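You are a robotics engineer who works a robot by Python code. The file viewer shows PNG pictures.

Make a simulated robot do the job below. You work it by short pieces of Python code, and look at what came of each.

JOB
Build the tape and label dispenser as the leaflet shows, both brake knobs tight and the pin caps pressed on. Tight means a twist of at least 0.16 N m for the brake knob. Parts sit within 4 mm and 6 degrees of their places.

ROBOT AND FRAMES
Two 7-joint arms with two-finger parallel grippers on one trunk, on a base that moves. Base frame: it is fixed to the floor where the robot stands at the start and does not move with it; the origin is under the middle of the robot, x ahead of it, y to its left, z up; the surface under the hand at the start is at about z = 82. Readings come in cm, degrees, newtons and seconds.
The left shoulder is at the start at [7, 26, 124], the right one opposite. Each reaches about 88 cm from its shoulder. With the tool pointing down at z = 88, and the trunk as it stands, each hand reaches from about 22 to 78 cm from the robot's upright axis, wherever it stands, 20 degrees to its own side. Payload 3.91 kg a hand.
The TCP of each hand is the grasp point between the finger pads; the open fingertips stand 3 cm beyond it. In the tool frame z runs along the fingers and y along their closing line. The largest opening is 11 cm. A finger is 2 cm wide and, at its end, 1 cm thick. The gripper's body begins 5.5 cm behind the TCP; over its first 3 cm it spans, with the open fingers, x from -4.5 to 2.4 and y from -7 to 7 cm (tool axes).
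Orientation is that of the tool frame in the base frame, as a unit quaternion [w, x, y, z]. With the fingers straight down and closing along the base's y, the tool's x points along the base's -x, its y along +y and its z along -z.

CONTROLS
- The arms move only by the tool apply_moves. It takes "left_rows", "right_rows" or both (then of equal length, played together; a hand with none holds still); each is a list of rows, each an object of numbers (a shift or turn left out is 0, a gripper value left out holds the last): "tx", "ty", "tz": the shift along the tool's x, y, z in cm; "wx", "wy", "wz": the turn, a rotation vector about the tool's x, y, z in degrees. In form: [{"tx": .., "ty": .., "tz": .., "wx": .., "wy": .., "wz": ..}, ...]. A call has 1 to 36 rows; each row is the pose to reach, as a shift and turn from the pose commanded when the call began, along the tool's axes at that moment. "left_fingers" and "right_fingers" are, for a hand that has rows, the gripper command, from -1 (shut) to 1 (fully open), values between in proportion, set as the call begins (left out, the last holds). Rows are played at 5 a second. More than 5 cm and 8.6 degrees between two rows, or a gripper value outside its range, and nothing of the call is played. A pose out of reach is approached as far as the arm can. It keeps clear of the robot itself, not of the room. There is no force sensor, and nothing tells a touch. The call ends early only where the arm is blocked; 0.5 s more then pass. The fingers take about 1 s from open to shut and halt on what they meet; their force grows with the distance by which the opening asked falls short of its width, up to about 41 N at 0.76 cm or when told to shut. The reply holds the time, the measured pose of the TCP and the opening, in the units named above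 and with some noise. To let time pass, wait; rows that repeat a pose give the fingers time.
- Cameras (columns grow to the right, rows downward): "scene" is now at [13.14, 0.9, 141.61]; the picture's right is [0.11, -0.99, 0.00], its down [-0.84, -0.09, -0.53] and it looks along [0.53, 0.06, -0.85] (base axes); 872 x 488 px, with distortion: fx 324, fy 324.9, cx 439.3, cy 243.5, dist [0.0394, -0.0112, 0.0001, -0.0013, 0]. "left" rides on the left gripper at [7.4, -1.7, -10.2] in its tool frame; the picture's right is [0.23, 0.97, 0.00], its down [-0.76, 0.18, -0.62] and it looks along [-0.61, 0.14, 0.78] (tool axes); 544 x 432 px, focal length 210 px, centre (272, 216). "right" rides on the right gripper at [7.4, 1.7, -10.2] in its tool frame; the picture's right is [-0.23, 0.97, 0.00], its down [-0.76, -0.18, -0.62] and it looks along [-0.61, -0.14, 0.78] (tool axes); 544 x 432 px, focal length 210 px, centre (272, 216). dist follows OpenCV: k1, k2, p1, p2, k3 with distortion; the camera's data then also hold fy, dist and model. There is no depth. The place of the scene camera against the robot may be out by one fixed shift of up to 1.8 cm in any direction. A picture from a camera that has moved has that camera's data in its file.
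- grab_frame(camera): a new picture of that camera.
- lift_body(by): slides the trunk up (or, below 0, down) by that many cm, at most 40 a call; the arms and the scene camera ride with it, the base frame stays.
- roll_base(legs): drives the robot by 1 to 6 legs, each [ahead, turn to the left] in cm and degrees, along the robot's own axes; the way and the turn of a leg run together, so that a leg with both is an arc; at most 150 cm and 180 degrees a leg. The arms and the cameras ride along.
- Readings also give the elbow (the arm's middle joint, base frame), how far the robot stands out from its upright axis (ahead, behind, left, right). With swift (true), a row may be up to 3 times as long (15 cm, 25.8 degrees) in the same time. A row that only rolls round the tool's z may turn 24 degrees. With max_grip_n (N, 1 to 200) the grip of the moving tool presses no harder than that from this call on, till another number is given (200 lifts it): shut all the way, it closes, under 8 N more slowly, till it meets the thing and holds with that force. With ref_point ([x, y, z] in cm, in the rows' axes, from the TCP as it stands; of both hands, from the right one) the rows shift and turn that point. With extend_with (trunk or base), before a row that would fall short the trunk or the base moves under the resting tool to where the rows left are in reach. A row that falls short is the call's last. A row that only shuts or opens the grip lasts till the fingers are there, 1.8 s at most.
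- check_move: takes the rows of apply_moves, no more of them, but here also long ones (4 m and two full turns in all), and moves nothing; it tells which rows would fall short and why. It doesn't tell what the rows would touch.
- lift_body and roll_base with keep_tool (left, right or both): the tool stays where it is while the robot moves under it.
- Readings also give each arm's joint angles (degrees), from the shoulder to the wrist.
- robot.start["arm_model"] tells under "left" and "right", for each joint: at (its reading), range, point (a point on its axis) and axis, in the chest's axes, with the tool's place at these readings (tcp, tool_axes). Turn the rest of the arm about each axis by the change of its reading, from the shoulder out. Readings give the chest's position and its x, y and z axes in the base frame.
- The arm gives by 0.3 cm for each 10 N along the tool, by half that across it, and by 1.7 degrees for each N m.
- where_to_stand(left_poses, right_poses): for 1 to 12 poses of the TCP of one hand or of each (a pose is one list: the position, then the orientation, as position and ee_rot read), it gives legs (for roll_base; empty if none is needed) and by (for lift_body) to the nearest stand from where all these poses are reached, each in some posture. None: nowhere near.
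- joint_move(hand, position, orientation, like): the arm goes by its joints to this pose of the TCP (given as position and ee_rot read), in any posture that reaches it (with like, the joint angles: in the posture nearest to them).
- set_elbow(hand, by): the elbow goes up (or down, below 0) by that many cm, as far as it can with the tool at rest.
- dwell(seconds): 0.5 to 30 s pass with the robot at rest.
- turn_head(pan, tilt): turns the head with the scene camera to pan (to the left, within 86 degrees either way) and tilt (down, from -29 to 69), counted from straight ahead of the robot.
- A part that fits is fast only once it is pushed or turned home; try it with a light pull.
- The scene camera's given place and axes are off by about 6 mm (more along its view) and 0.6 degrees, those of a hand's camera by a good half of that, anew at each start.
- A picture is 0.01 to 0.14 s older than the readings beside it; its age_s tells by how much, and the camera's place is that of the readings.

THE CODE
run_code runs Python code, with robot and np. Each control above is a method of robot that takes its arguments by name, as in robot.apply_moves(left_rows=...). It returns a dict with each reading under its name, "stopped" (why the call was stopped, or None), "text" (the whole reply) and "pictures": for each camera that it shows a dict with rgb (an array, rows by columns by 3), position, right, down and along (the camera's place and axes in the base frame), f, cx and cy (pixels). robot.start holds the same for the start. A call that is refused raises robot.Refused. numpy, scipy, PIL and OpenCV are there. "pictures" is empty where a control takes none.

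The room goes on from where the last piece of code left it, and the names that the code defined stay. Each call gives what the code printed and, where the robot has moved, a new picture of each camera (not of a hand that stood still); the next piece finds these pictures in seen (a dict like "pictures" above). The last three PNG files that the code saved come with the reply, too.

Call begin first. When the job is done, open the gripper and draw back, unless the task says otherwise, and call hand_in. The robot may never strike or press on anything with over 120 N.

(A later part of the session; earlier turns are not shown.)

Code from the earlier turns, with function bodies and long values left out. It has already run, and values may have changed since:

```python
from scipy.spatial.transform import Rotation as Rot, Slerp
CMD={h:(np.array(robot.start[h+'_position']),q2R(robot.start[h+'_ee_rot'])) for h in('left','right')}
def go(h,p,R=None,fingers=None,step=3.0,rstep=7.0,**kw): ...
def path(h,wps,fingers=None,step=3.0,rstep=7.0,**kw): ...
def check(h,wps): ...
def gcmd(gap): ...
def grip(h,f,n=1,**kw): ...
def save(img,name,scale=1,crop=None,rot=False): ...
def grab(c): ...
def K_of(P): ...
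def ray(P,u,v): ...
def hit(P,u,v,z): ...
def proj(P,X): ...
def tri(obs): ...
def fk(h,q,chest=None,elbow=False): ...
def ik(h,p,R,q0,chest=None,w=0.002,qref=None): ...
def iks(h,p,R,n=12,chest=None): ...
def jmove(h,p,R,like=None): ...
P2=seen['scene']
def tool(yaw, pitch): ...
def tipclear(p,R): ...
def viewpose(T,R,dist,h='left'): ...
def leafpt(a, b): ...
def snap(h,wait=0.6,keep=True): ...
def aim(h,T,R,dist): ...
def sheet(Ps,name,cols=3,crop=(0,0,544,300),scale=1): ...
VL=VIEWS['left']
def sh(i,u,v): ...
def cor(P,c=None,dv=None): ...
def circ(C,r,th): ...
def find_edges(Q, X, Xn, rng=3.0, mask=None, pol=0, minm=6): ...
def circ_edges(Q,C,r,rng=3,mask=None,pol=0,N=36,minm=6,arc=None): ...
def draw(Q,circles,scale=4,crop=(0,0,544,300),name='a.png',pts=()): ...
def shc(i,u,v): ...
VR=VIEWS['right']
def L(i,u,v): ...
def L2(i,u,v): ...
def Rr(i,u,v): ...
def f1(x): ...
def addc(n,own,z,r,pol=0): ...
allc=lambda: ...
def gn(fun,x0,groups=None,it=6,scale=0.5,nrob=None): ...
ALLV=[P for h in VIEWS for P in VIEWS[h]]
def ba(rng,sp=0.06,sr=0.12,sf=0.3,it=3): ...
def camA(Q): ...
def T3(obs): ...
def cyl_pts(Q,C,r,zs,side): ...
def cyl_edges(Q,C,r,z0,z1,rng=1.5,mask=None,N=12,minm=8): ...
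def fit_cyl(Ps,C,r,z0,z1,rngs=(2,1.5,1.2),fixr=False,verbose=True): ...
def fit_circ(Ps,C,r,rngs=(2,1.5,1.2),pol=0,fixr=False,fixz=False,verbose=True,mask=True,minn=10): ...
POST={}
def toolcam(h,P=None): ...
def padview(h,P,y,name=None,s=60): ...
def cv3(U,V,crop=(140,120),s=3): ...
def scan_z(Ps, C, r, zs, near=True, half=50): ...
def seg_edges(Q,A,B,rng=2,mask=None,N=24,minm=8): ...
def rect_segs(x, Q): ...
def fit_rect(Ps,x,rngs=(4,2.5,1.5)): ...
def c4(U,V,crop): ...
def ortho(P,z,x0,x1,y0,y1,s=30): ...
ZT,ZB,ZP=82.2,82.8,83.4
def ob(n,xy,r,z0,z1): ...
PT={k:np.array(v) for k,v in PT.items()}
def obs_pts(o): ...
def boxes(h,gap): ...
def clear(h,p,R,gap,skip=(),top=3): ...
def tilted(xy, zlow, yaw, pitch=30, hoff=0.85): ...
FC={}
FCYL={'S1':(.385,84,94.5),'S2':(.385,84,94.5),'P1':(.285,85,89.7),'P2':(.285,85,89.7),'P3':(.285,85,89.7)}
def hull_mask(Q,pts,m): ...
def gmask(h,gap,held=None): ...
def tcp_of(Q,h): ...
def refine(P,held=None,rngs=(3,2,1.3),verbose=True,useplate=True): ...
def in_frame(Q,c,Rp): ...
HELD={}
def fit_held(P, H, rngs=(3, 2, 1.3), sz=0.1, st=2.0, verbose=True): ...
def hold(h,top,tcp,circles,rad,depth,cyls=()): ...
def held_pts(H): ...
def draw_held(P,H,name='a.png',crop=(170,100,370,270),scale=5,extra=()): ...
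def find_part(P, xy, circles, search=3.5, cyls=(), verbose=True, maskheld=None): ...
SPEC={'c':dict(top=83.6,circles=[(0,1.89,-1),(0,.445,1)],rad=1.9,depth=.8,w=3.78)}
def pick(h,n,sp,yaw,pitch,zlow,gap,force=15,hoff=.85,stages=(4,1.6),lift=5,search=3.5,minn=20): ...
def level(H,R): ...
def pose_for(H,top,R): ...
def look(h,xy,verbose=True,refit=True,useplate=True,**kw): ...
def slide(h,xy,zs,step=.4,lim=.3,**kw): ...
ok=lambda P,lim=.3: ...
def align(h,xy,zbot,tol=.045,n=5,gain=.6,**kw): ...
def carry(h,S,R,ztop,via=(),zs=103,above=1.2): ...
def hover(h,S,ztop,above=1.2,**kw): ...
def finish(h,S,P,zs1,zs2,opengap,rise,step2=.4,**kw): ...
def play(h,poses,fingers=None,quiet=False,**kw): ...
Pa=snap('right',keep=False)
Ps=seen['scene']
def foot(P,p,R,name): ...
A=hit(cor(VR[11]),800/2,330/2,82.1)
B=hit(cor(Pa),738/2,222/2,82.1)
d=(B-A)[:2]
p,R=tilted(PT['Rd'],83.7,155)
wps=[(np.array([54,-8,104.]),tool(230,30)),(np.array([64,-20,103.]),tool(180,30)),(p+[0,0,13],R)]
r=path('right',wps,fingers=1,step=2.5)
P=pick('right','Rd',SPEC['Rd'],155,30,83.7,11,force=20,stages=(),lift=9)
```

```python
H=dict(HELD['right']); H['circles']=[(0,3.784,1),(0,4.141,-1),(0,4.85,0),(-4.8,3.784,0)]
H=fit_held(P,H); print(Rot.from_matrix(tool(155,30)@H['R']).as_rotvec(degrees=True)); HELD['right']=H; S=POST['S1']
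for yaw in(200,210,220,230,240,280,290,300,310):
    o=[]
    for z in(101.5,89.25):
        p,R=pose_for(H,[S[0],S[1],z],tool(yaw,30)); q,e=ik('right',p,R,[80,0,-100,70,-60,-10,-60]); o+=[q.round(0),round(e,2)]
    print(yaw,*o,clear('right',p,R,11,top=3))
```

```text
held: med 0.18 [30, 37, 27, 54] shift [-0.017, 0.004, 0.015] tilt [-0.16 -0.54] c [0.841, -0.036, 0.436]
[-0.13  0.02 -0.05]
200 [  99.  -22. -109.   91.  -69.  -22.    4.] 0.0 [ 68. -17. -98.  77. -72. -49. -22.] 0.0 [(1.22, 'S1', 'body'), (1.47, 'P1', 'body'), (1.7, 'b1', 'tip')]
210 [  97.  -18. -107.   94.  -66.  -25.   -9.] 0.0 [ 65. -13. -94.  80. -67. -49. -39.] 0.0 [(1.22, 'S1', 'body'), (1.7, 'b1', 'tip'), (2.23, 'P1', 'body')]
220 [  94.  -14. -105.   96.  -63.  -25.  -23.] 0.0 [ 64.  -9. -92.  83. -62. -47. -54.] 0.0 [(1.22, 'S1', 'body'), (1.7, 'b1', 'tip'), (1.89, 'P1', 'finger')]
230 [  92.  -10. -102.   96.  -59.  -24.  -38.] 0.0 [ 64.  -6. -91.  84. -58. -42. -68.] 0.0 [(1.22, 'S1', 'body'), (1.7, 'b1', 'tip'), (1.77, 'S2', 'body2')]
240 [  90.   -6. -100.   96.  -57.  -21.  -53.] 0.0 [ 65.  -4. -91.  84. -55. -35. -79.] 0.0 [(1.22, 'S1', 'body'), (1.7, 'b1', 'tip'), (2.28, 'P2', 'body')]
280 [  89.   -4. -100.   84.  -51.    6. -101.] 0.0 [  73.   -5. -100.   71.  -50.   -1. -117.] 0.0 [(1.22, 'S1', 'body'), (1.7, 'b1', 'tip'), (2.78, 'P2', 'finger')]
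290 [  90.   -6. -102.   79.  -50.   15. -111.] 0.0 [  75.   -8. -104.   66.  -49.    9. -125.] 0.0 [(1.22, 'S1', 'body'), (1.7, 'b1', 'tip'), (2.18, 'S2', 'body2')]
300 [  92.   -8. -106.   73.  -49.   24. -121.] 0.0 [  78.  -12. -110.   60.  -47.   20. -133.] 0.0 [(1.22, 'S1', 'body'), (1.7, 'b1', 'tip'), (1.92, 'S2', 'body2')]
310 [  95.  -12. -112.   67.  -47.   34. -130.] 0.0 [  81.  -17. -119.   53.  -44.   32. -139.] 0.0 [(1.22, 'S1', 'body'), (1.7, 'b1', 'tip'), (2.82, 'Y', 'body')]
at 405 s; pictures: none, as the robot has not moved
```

```python
go('right',[66,-24,104],step=2.5)
carry('right',S,tool(275,30),95.4,via=[((57,-10),tool(200,30)),((52,4),tool(245,30))],zs=105)
P=align('right',S,96.6,n=2,tol=.1,st=.3)
pics=slide('right',S,[92,88,85.3],P=P,step=.8,st=.3)
P=align('right',S,85.3,n=3,tol=.06,st=.3)
draw_held(P,P['H'],crop=(170,90,390,270),scale=4,extra=[(np.r_[S[:2],85.9],.9)]);
```

```text
right pos [ 66.08 -24.14 104.03] err [ 0.08 -0.14  0.03] roterr [ 0.07  0.17 -0.11] gap 9.67 t 406.9
right pos [ 46.73  15.31 101.21] err [-0.14 -0.   -0.1 ] roterr [ 0.16  0.15 -0.06] gap 9.67 t 412.0
[92.9, -4.1, -106.8, 87.4, -43.0, 5.1, -91.0]
  bottom z 96.61 xy err [0.098, -0.019] tilt [ 0.3  -0.36] slip [-0.01  0.01 -0.  ] tcp-cmd [ 0.12 -0.04  0.01] gap 9.67
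  bottom z 91.91 xy err [-0.015, -0.027] tilt [ 0.12 -0.46] slip [-0.01  0.01 -0.  ] tcp-cmd [ 0.06 -0.07 -0.09] gap 9.67
  bottom z 88.08 xy err [0.03, -0.019] tilt [ 0.27 -0.26] slip [-0.01  0.   -0.  ] tcp-cmd [ 0.11 -0.06  0.04] gap 9.67
  bottom z 85.19 xy err [0.029, 0.036] tilt [ 0.28 -0.35] slip [-0.01  0.    0.  ] tcp-cmd [ 0.13 -0.03 -0.1 ] gap 9.67
  bottom z 85.19 xy err [0.039, 0.035] tilt [ 0.24 -0.36] slip [-0.01  0.    0.  ] tcp-cmd [ 0.14 -0.03 -0.09] gap 9.67
at 419 s; pictures: scene, right, a.png
```

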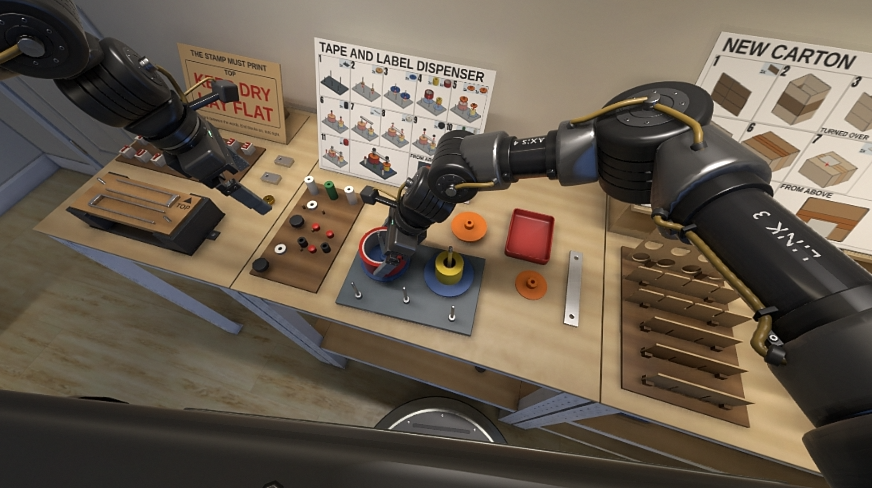

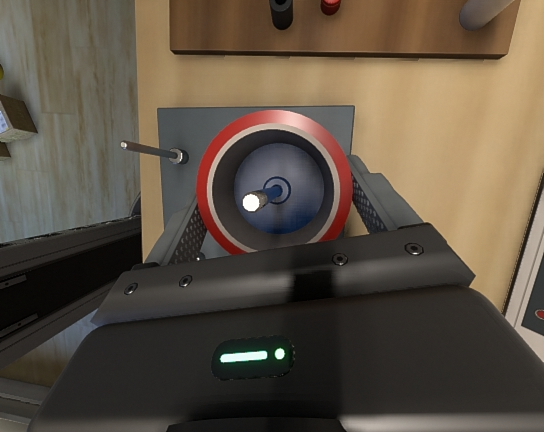

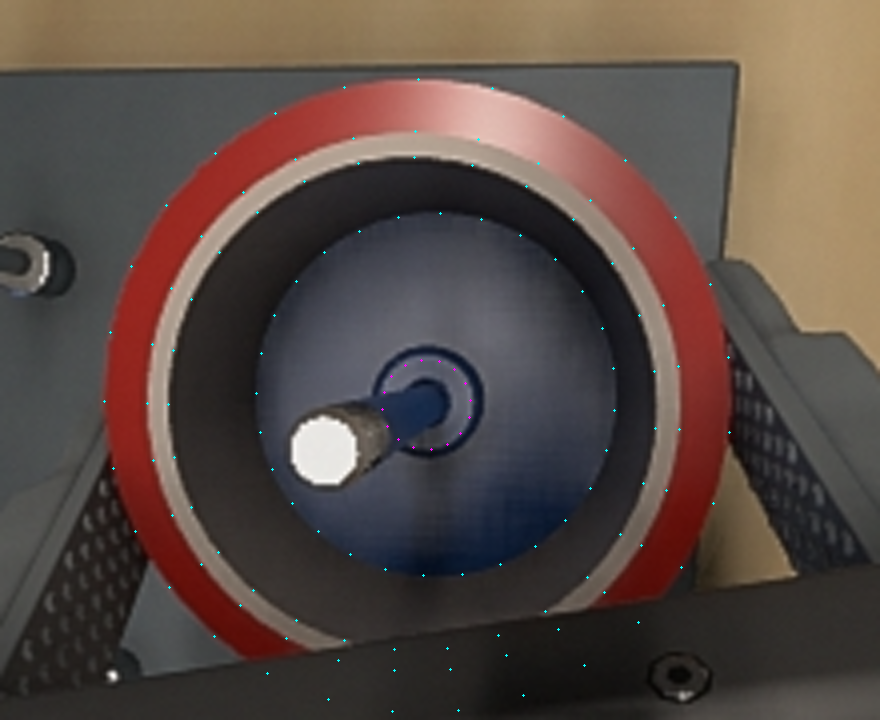

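```python
done,P=finish('right',S,P,[84.55],[],11,14,st=.3)
if done:
    x=fit_circ([P],(*S[:2],89.25),3.784,fixr=True,pol=1,rngs=(1.5,1.2),mask=gmask('right',P['gap'])); ob('Rd',S,4.87,84.45,89.27); FCYL['S1']=(.385,90,94.5)
    FC['Rd']=[(np.r_[x[:2],89.25],3.784,1)]; FC.pop('b1')
```

```text
bottom z 84.67 xy err [0.053, -0.047] tilt [ 0.17 -0.35] slip [-0.01  0.    0.  ] tcp-cmd [ 0.17 -0.09  0.07] gap 9.67
right pos [46.68 15.29 89.22] err [-0.08 -0.04 -0.08] roterr [ 0.24  0.08 -0.08] gap 11.01 t 421.7
right pos [ 46.86  15.27 103.3 ] err [ 0.1  -0.06 -0.  ] roterr [ 0.24  0.08 -0.08] gap 11.01 t 424.2
refine med 0.12 {'w1': 39, 'w2': 31, 'wr2': 48, 'g': 43, 's1': 16, 's2': 16, 'b1': 17, 'P1': 32, 'P2': 31, 'pl0': 15, 'pl1': 30, 'pl2': 18} tcp-cmd [0.118, -0.129, -0.104] rot [ 0.24  0.16 -0.01] dv [ 0.    0.02 -0.03 -0.02  0.09 -0.02]
[46.736, 16.219, 89.23, 3.784] views 1 n 38 med 0.05
at 425 s; pictures: scene, right, a.png
```

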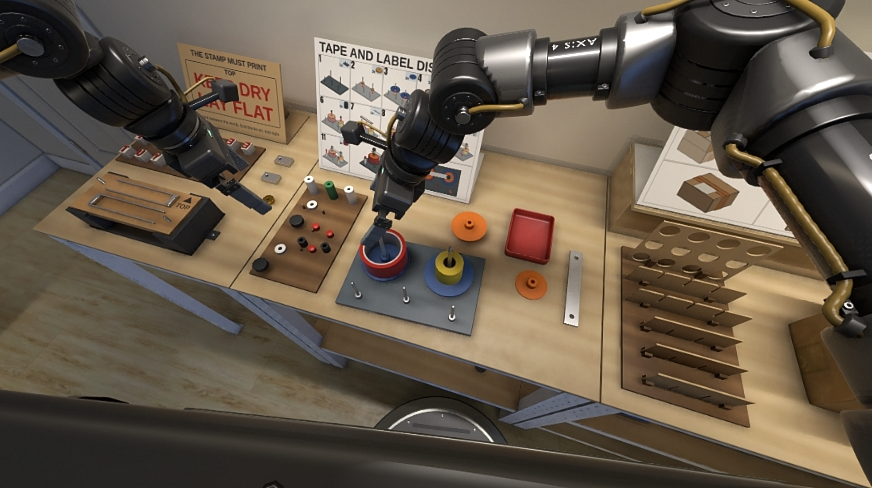

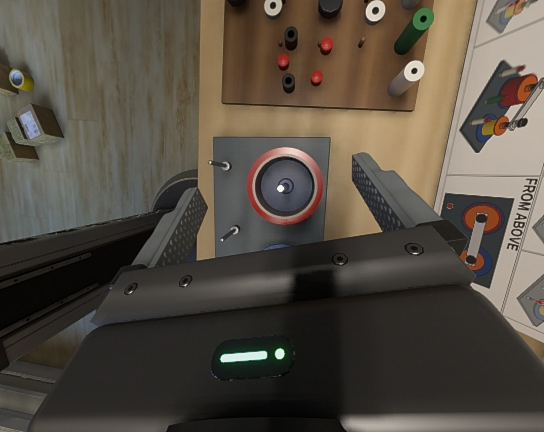

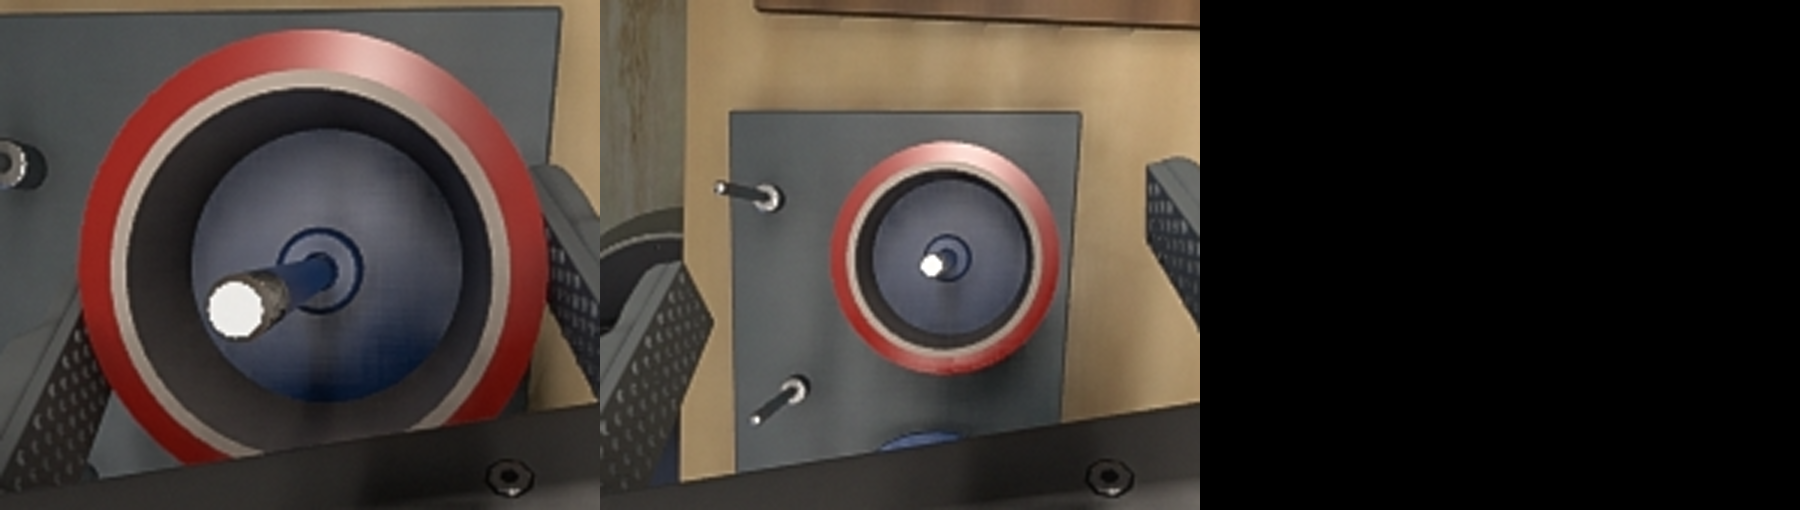

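```python
p,R=tilted(PT['oS'],82.55,275); ob('oS',PT['oS'],3.5,ZT,82.35)
wps=[(np.array([48,-10,103.]),R),(p+[0,0,5],R)]
check('right',wps+[(p,R)])
path('right',wps,fingers=gcmd(4),step=2.5)
Pa=snap('right',keep=False); refine(Pa); m=gmask('right',Pa['gap'])
fit_circ([Pa],(*PT['oS'],82.3),3.5,fixz=True,mask=m); fit_circ([Pa],(*PT['oS'],83.7),.46,fixz=True,mask=m,pol=1)
print(scan_z(ALLV,PT['oS'],1.08,np.arange(82,84.3,.04)),scan_z(ALLV,PT['oL'],1.08,np.arange(83.3,85.8,.04)),scan_z(ALLV,PT['oL'],4.3,np.arange(82.5,84.5,.04)))
draw(cor(Pa),[((*PT['oS'],82.3),3.5),((*PT['oS'],83.7),.46)],5,(200,120,360,260))
save(VL[13],'b.png',6,(400,0,544,110))
```

```text
every row is in reach
right pos [ 45.25 -17.23  90.51] err [ 0.04 -0.03 -0.14] roterr [0.12 0.08 0.06] gap 4.02 t 428.8
refine med 0.16 {'oL': 11, 'oS': 18, 'b2': 9, 'pl2': 5, 'pl3': 30} tcp-cmd [0.191, -0.13, -0.102] rot [0.2  0.3  0.05] dv [-0.04  0.1  -0.03 -0.08 -0.02 -0.05]
[45.152, -16.34, 82.3, 3.49] views 1 n 22 med 0.04
[45.152, -16.345, 83.7, 0.486] views 1 n 38 med 0.07
(4, [(82.12, 8.7), (83.4, 7.5), (83.8, 3.6)]) (9, [(83.78, 11.7), (85.02, 9.7)]) (10, [(83.86, 10.6)])
at 429 s; pictures: scene, right, a.png, b.png
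```

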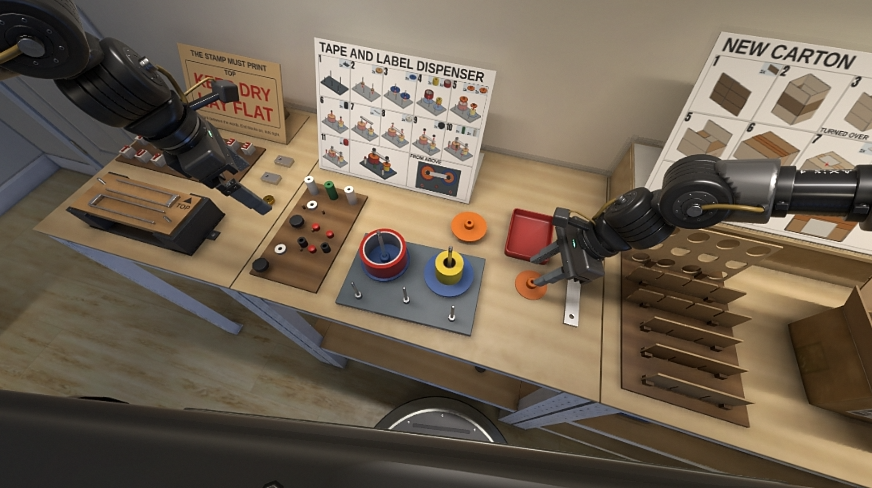

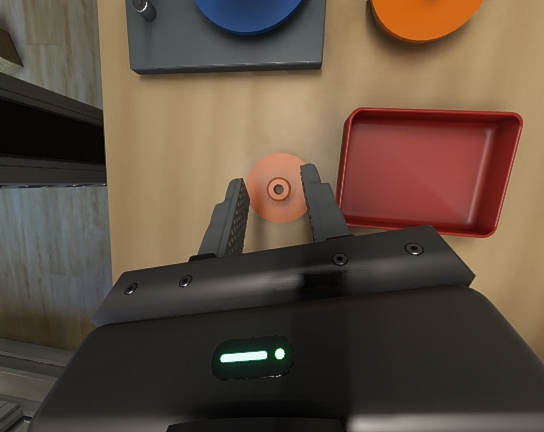

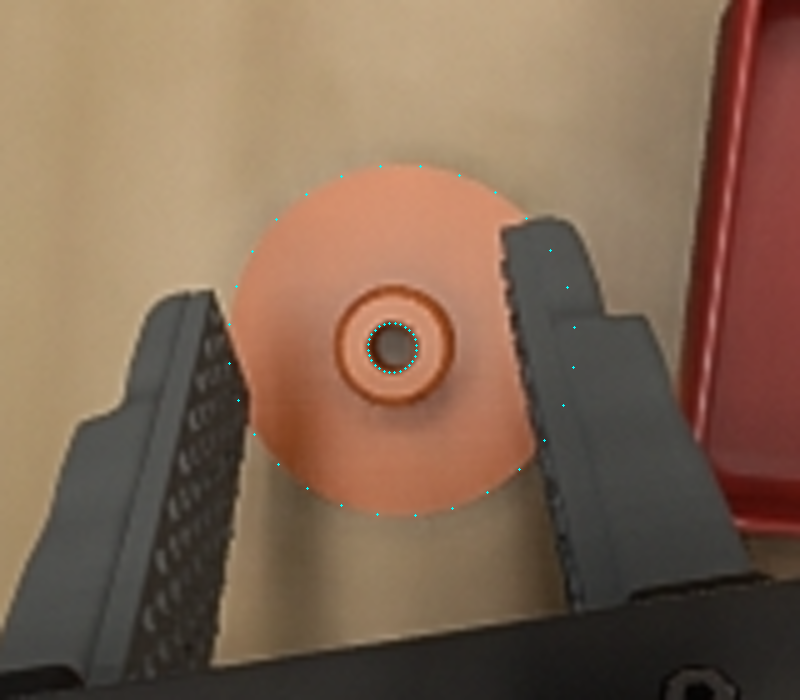

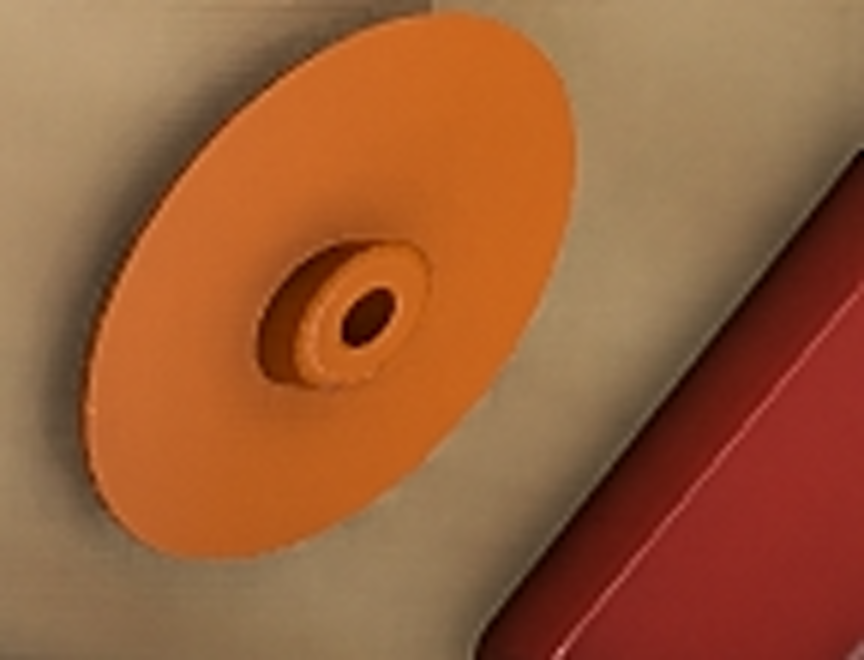

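```python
X,e=T3([('right',10,307,116),('right',11,251,176),('right',14,229,53),('right',3,106,88)]); print('tray corner',X,e)
SPEC['oS']=dict(top=83.68,circles=[(-1.4,3.495,0),(0,.48,1)],rad=3.55,depth=1.68,w=2.1)
if X[2]<86.3: P=pick('right','oS',SPEC['oS'],275,30,82.5,3.8,force=20,lift=8)
```

```text
tray corner [ 64.01 -15.22  83.98] [2.66 2.33 2.32 7.24]
part at [45.156, -16.325] n 49 med 0.11
 h 4 off [ 0.15 -0.09 -0.11] moved [0.02 0.03]
part at [45.243, -16.371] n 49 med 0.11
 h 1.6 off [ 0.21 -0.1  -0.01] moved [ 0.09 -0.05]
part at [45.206, -16.341] n 48 med 0.10
 h 0 off [ 0.19 -0.06 -0.08] moved [-0.04  0.03]
right pos [ 45.02 -17.    85.5 ] err [-0.09  0.12 -0.11] roterr [0.19 0.16 0.08] gap 2.08 t 435.6
gap 2.07
gap 2.07
held: med 0.17 [36, 32] shift [-0.019, -0.003, -0.048] tilt [-0.12  0.06] c [-0.234, -0.019, 2.061]
at 439 s; pictures: scene, right, a.png
```

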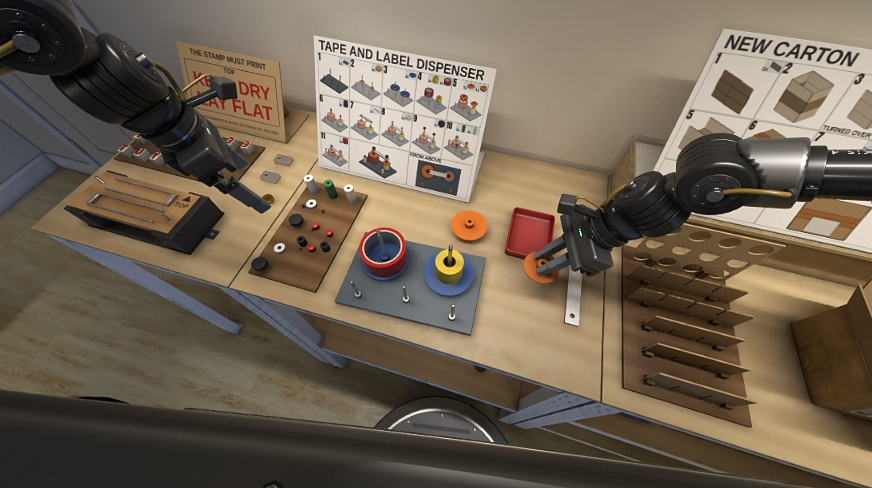

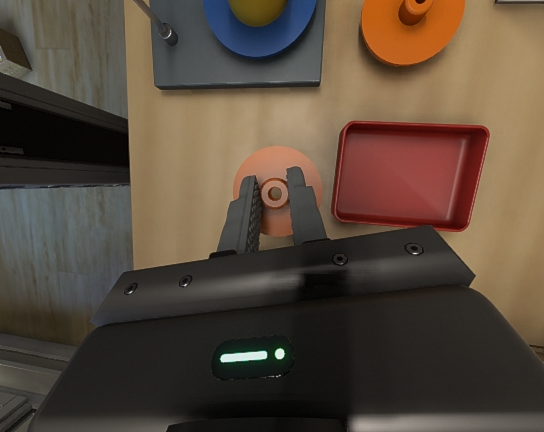

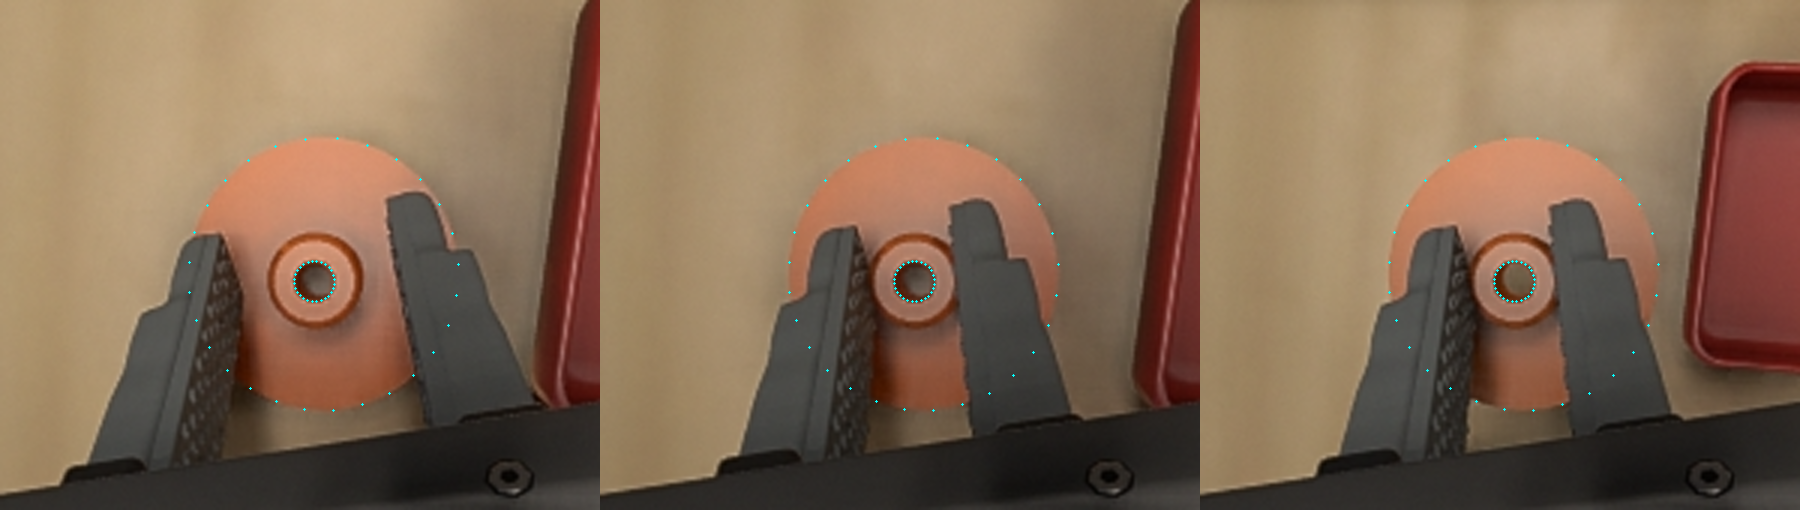

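```python
S=POST['S2']
go('right',[46,-12,101],step=2.5)
carry('right',S,tool(275,30),95.4,zs=103)
P=hover('right',S,95.4)
```

```text
right pos [ 45.91 -11.94 100.96] err [-0.09  0.06 -0.04] roterr [0.1  0.39 0.14] gap 2.07 t 440.2
right pos [ 44.81   1.23 100.06] err [-0.08  0.07 -0.12] roterr [0.11 0.14 0.11] gap 2.07 t 442.4
[92.7, 17.3, -109.0, 109.2, -41.5, -0.7, -95.2]
  bottom z 96.47 xy err [0.096, -0.055] tilt [ 0.44 -0.15] slip [-0.  0. -0.] tcp-cmd [ 0.12 -0.07 -0.13] gap 2.07
  bottom z 96.56 xy err [0.021, -0.04] tilt [ 0.32 -0.24] slip [-0. -0.  0.] tcp-cmd [ 0.1  -0.08 -0.12] gap 2.07
  bottom z 95.72 xy err [0.065, -0.014] tilt [ 0.37 -0.26] slip [-0.    0.   -0.01] tcp-cmd [ 0.14 -0.06 -0.11] gap 2.07
  bottom z 95.78 xy err [-0.009, 0.006] tilt [ 0.29 -0.35] slip [-0. -0. -0.] tcp-cmd [ 0.11 -0.05 -0.07] gap 2.07
at 447 s; pictures: scene, right, a.png
```

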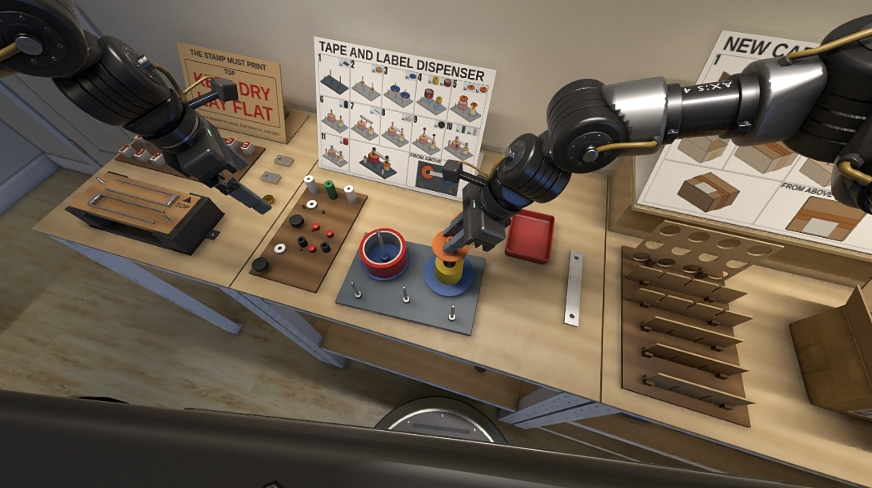

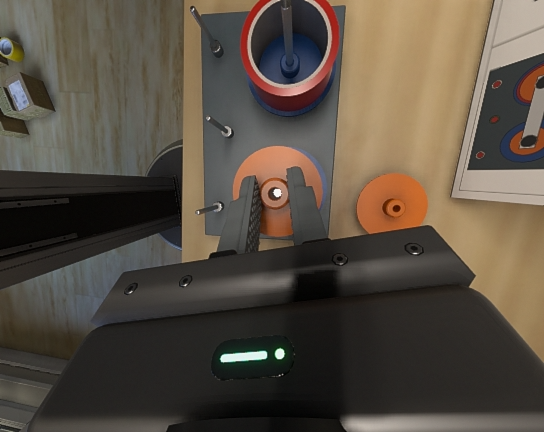

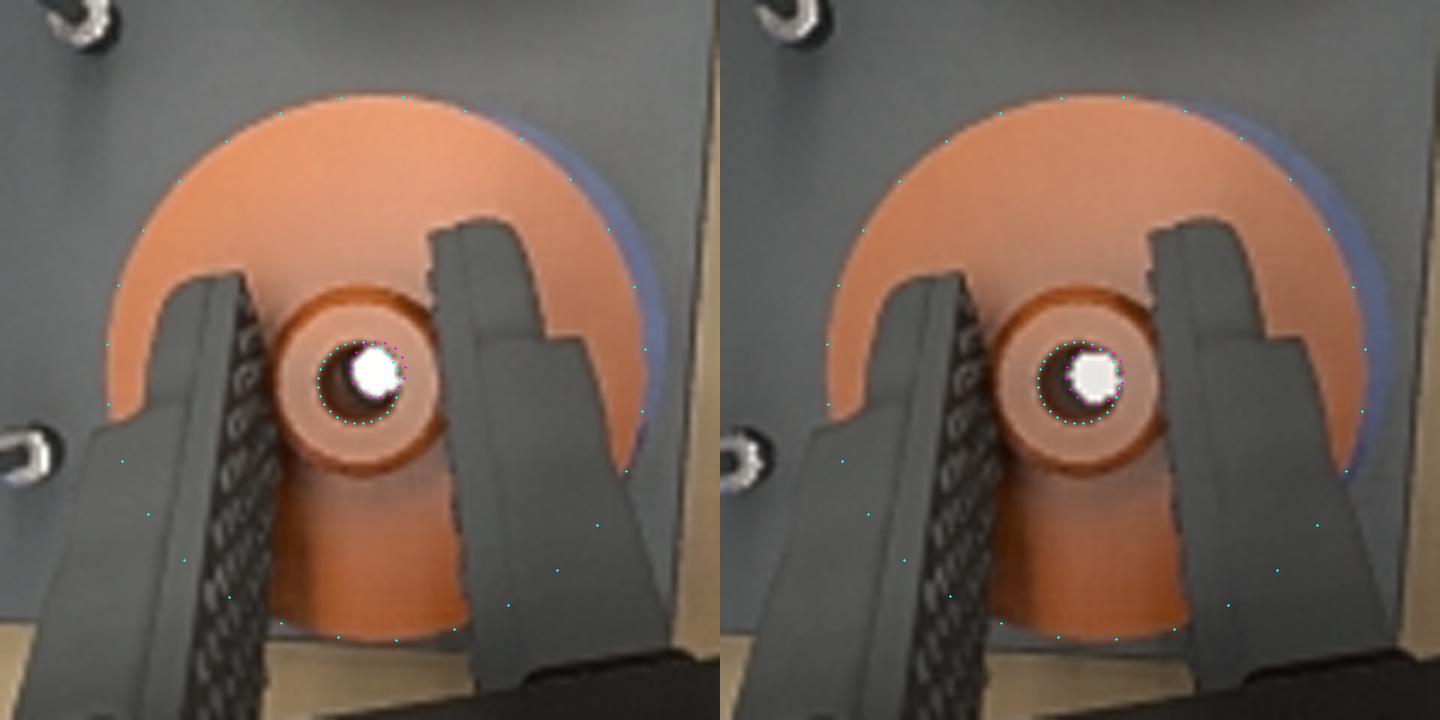

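```python
done,P=finish('right',S,P,[95.0,94.3,93.3],[91,89.9,89.38],3.6,11)
if done:
    x=fit_circ([P],(*S[:2],89.5),3.495,fixr=True,mask=gmask('right',P['gap'])); ob('oS',S,3.52,89.25,89.55); ob('oSh',S,1.1,89.25,90.95); FCYL['S2']=(.385,91.5,94.5)
    FC.pop('Y'); FC['oS']=[(np.r_[x[:2],89.5],3.495,0)]; Pk=P
    SPEC['oL']=dict(top=85.25,circles=[(-1.42,4.3,0),(0,.48,1)],rad=4.35,depth=3.2,w=2.1)
    ob('oL',PT['oL'],4.3,ZT,83.85)
    for yaw in(230,245,260,275): 
        p,R=tilted(PT['oL'],84.08,yaw); q,e=ik('right',p,R,[80,0,-100,70,-60,-10,-60]); print(yaw,q.round(0),round(e,2),clear('right',p,R,3.8,skip=['oL','oLh']))
```

```text
bottom z 94.98 xy err [0.007, 0.031] tilt [ 0.57 -0.32] slip [ 0.01 -0.   -0.  ] tcp-cmd [ 0.12 -0.02 -0.05] gap 2.07
  bottom z 94.26 xy err [0.002, -0.012] tilt [ 0.5  -0.34] slip [ 0. -0. -0.] tcp-cmd [ 0.12 -0.04 -0.07] gap 2.07
  bottom z 93.33 xy err [0.011, -0.026] tilt [-0.03 -0.25] slip [-0.02 -0.    0.  ] tcp-cmd [ 0.14 -0.06 -0.  ] gap 2.07
  bottom z 90.94 xy err [-0.016, 0.036] tilt [ 0.96 -0.24] slip [ 0.02 -0.   -0.01] tcp-cmd [ 0.11 -0.02 -0.05] gap 2.07
  bottom z 89.85 xy err [0.032, 0.01] tilt [ 0.78 -0.22] slip [ 0.01 -0.   -0.01] tcp-cmd [ 0.14 -0.02 -0.07] gap 2.07
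  bottom z 89.39 xy err [-0.027, 0.012] tilt [ 0.96 -0.08] slip [ 0.02 -0.   -0.01] tcp-cmd [ 0.11 -0.01 -0.03] gap 2.07
right pos [44.79  1.14 93.01] err [ 0.01 -0.03  0.01] roterr [0.11 0.14 0.11] gap 3.57 t 458.2
right pos [ 44.67   1.19 104.02] err [-0.11  0.02  0.02] roterr [ 0.14  0.01 -0.  ] gap 3.57 t 460.2
refine med 0.15 {'oL': 27, 'b2': 15, 'Rd': 30, 'S1': 28, 'P1': 28, 'P2': 30, 'pl0': 21, 'pl1': 15, 'pl2': 24, 'pl3': 14} tcp-cmd [0.05, -0.09, -0.06] rot [0.15 0.15 0.17] dv [ 0.05 -0.01  0.01 -0.01  0.06 -0.09]
[44.764, 1.968, 89.69, 3.495] views 1 n 25 med 0.05
230 [ 64.  18. -88.  83. -48. -27. -91.] 0.0 [(2.27, 'oS', 'body'), (2.93, 'Y', 'body'), (4.53, 'oSh', 'body')]
245 [  67.   18.  -91.   79.  -47.  -14. -105.] 0.0 [(3.99, 'oS', 'body'), (4.66, 'Y', 'body'), (5.13, 'b2', 'finger')]
260 [  71.   16.  -97.   73.  -46.   -0. -117.] 0.0 [(5.24, 'oS', 'body'), (5.34, 'b2', 'tip'), (5.9, 'Y', 'body')]
275 [  76.   12. -106.   65.  -45.   15. -129.] 0.0 [(5.1, 'b2', 'tip'), (6.11, 'leaf0', 'tip'), (6.35, 'oS', 'body')]
at 461 s; pictures: scene, right, a.png
```

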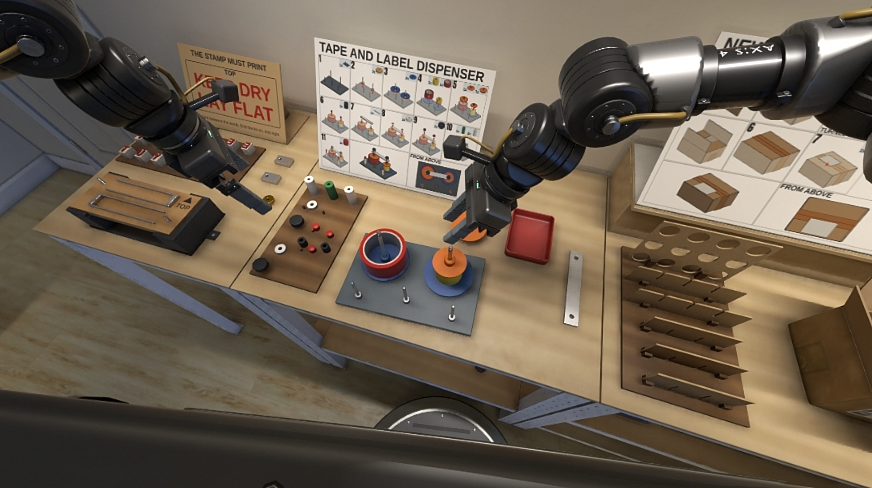

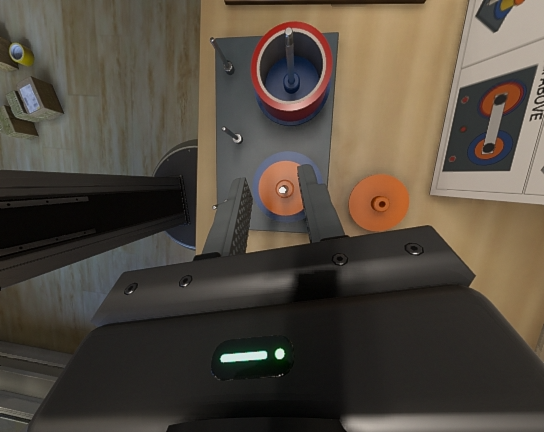

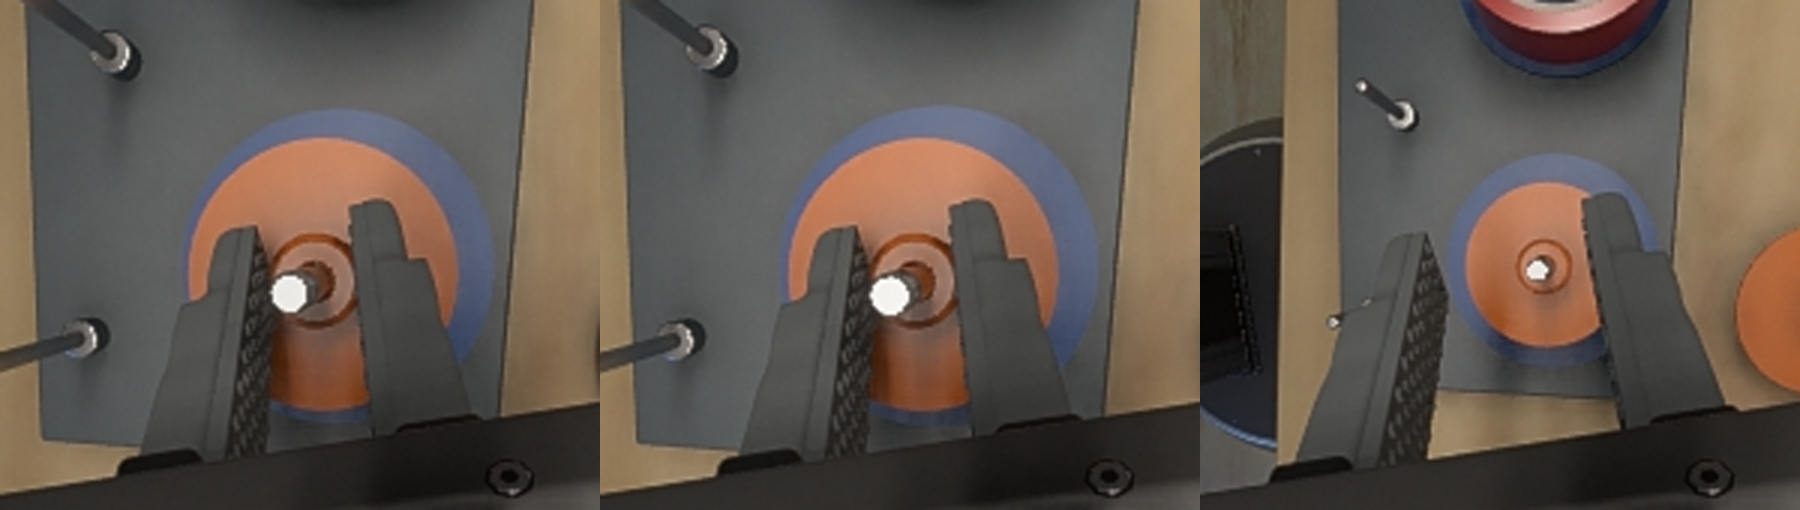

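```python
p,R=tilted(PT['oL'],84.08,268)
path('right',[(np.r_[p[:2],104],R)],step=2.5)
P=pick('right','oL',SPEC['oL'],268,30,84.08,3.8,force=20,lift=8)
```

```text
right pos [ 58.15  -2.66 103.96] err [ 0.03 -0.08 -0.04] roterr [0.08 0.27 0.06] gap 3.57 t 462.5
part at [58.156, -1.726] n 51 med 0.15
 h 4 off [ 0.09 -0.06 -0.1 ] moved [0.01 0.  ]
part at [58.17, -1.716] n 49 med 0.11
 h 1.6 off [ 0.15 -0.03 -0.12] moved [0.01 0.01]
part at [58.207, -1.738] n 47 med 0.08
 h 0 off [ 0.12 -0.07 -0.1 ] moved [ 0.04 -0.02]
right pos [57.97 -2.48 87.49] err [-0.02  0.05  0.19] roterr [ 0.08 -0.05 -0.02] gap 2.08 t 469.2
gap 2.08
gap 2.08
held: med 0.15 [35, 32] shift [-0.015, -0.001, -0.051] tilt [-0.36  0.45] c [-0.253, -0.015, 2.167]
at 473 s; pictures: scene, right, a.png
```

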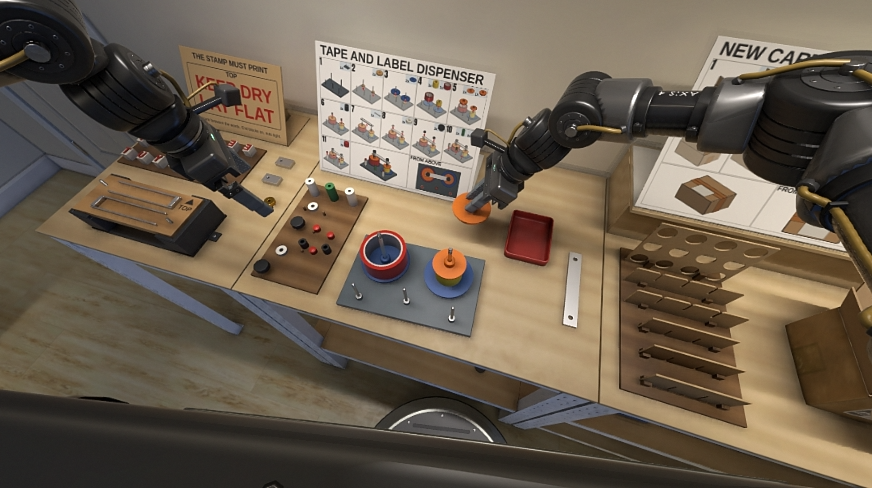

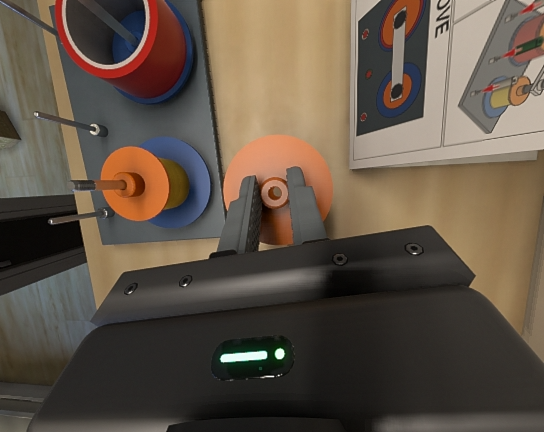

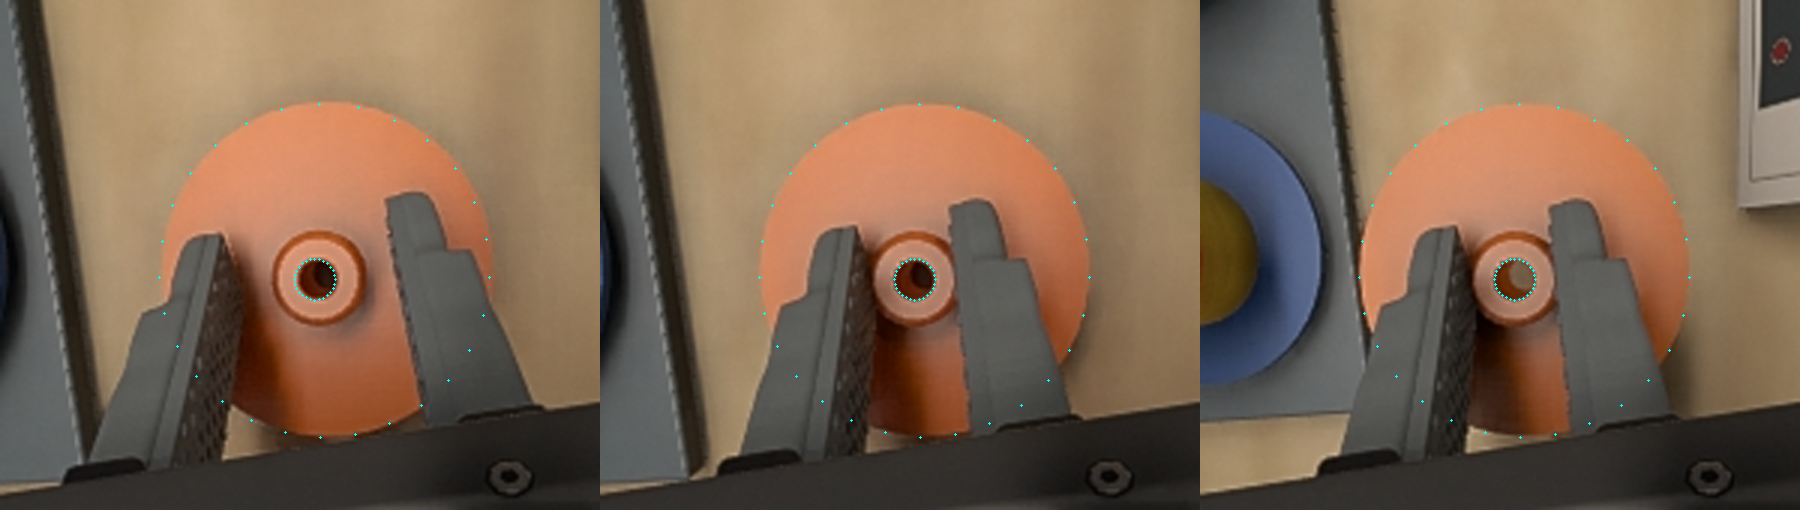

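```python
S=POST['S1']
carry('right',S,tool(270,30),95.4,zs=105)
P=hover('right',S,95.4)
print(clear('right',CMD['right'][0]-[0,0,8],CMD['right'][1],3.6,top=4))
```

```text
right pos [ 46.63  15.56 101.78] err [-0.12  0.19 -0.02] roterr [-0.2  -0.03 -0.2 ] gap 2.08 t 476.0
[91.3, -3.5, -104.3, 89.8, -45.3, -1.0, -86.6]
  bottom z 96.63 xy err [0.051, -0.032] tilt [ 0.08 -0.16] slip [ 0.    0.   -0.03] tcp-cmd [ 0.05 -0.04  0.06] gap 2.08
  bottom z 95.72 xy err [0.018, -0.014] tilt [-0.08 -0.14] slip [ 0.   -0.   -0.03] tcp-cmd [ 0.01 -0.02  0.  ] gap 2.08
[(0.56, 'Rd', 'tip'), (1.38, 'S1', 'tip'), (4.0, 'b1h', 'tip'), (5.32, 'S2', 'body2')]
at 478 s; pictures: scene, right, a.png
```

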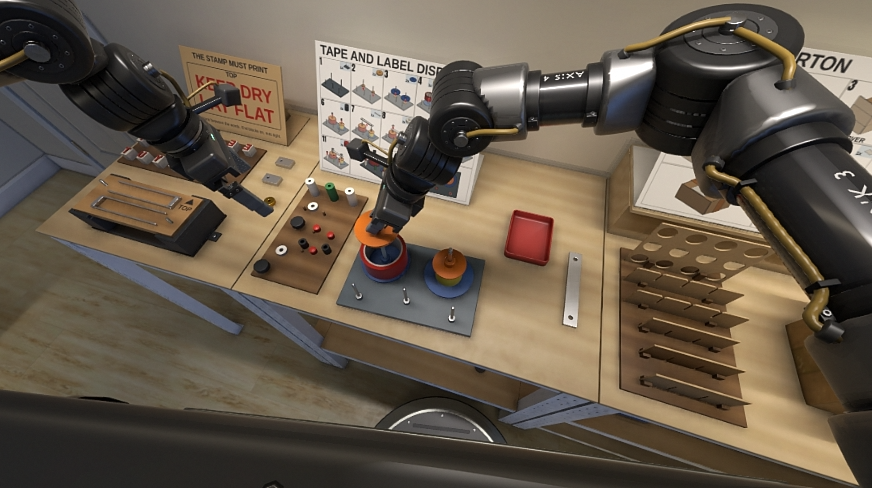

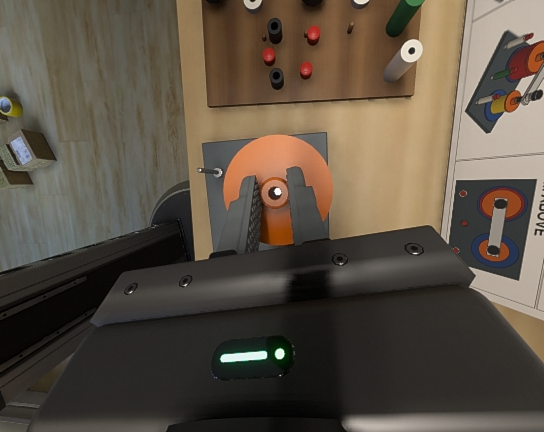

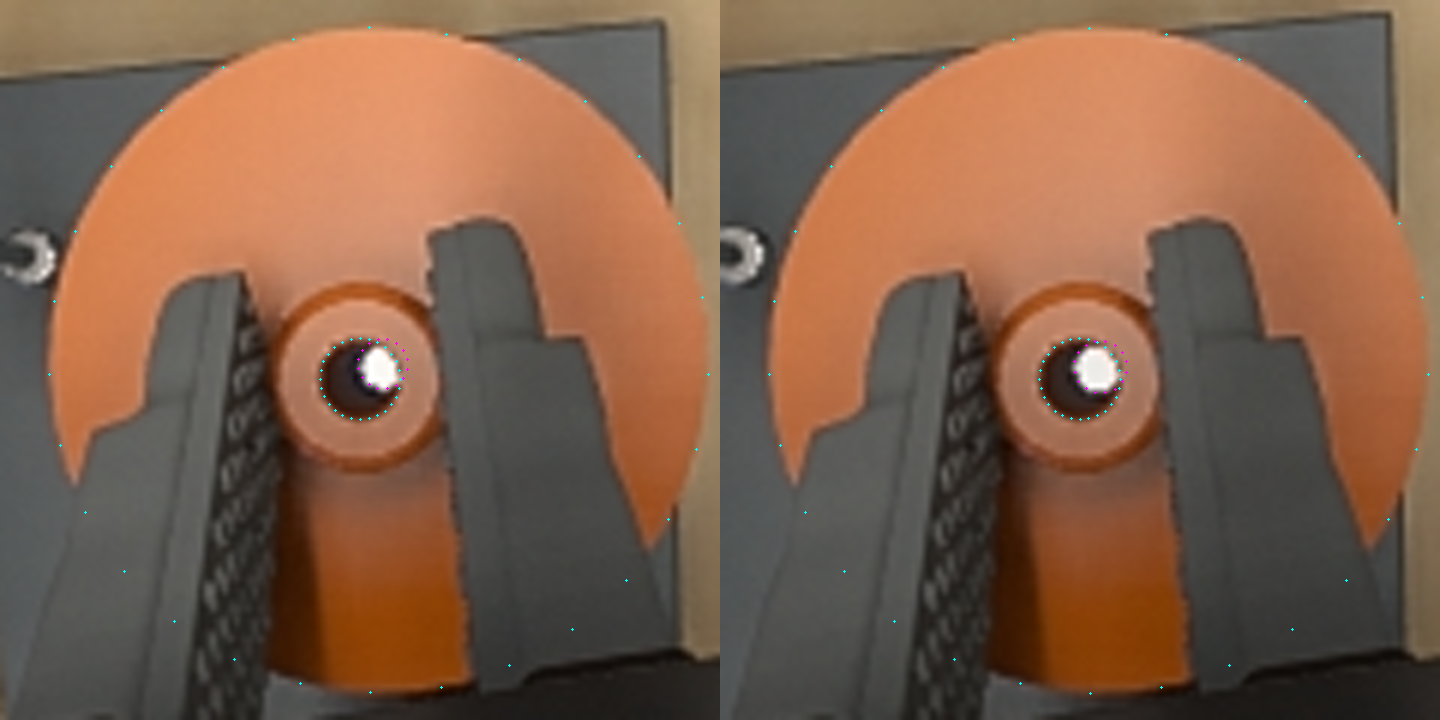

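```python
done,P=finish('right',S,P,[95.0,94.3,93.3],[91.5,89.7,89.0,88.4,87.9],3.6,11,step2=.3)
if done:
    x=fit_circ([P],(*S[:2],89.55),4.3,fixr=True,mask=gmask('right',P['gap'])); ob('oL',S,4.32,89.25,89.55); ob('oLh',S,1.1,89.25,90.97); FCYL['S1']=(.385,91.5,94.5)
    FC.pop('Rd'); FC['oL']=[(np.r_[x[:2],89.55],4.3,0)]
```

```text
bottom z 95.04 xy err [0.072, -0.024] tilt [ 0.2  -0.09] slip [ 0.    0.   -0.03] tcp-cmd [ 0.09 -0.04  0.04] gap 2.08
  bottom z 94.37 xy err [0.035, 0.033] tilt [ 0.21 -0.03] slip [ 0.01 -0.   -0.02] tcp-cmd [0.1  0.01 0.09] gap 2.08
  bottom z 93.28 xy err [0.023, -0.077] tilt [0.16 0.19] slip [ 0.01  0.01 -0.01] tcp-cmd [ 0.11 -0.08  0.  ] gap 2.08
  bottom z 91.48 xy err [-0.012, 0.008] tilt [-0.54 -0.42] slip [-0.02 -0.02  0.01] tcp-cmd [ 0.08 -0.05 -0.03] gap 2.08
  bottom z 89.72 xy err [0.07, 0.044] tilt [-0.03 -0.36] slip [ 0.01  0.   -0.01] tcp-cmd [ 0.16 -0.02  0.03] gap 2.08
  bottom z 89.00 xy err [-0.047, -0.036] tilt [0.58 0.12] slip [ 0.02 -0.   -0.03] tcp-cmd [ 0.1  -0.05  0.02] gap 2.08
  bottom z 88.34 xy err [-0.034, -0.004] tilt [ 0.62 -0.12] slip [ 0.02 -0.01 -0.02] tcp-cmd [ 0.09 -0.05 -0.06] gap 2.08
  bottom z 87.92 xy err [0.017, 0.032] tilt [0.42 0.09] slip [ 0.01 -0.01 -0.02] tcp-cmd [ 0.11  0.   -0.  ] gap 2.08
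right pos [46.62 15.48 92.97] err [-0.04  0.06 -0.18] roterr [-0.2  -0.07 -0.05] gap 3.59 t 492.5
right pos [ 46.72  15.44 104.21] err [0.06 0.02 0.06] roterr [-0.2  -0.07 -0.05] gap 3.59 t 494.5
refine med 0.15 {'w1': 47, 'w2': 48, 'wr2': 48, 'g': 44, 's1': 16, 's2': 16, 'P1': 32, 'pl0': 6, 'pl1': 30, 'pl2': 7} tcp-cmd [0.11, -0.096, 0.038] rot [-0.17  0.1   0.06] dv [-0.01  0.08  0.09 -0.07  0.06 -0.08]
[46.757, 16.267, 89.685, 4.3] views 1 n 23 med 0.1
at 495 s; pictures: scene, right, a.png
```

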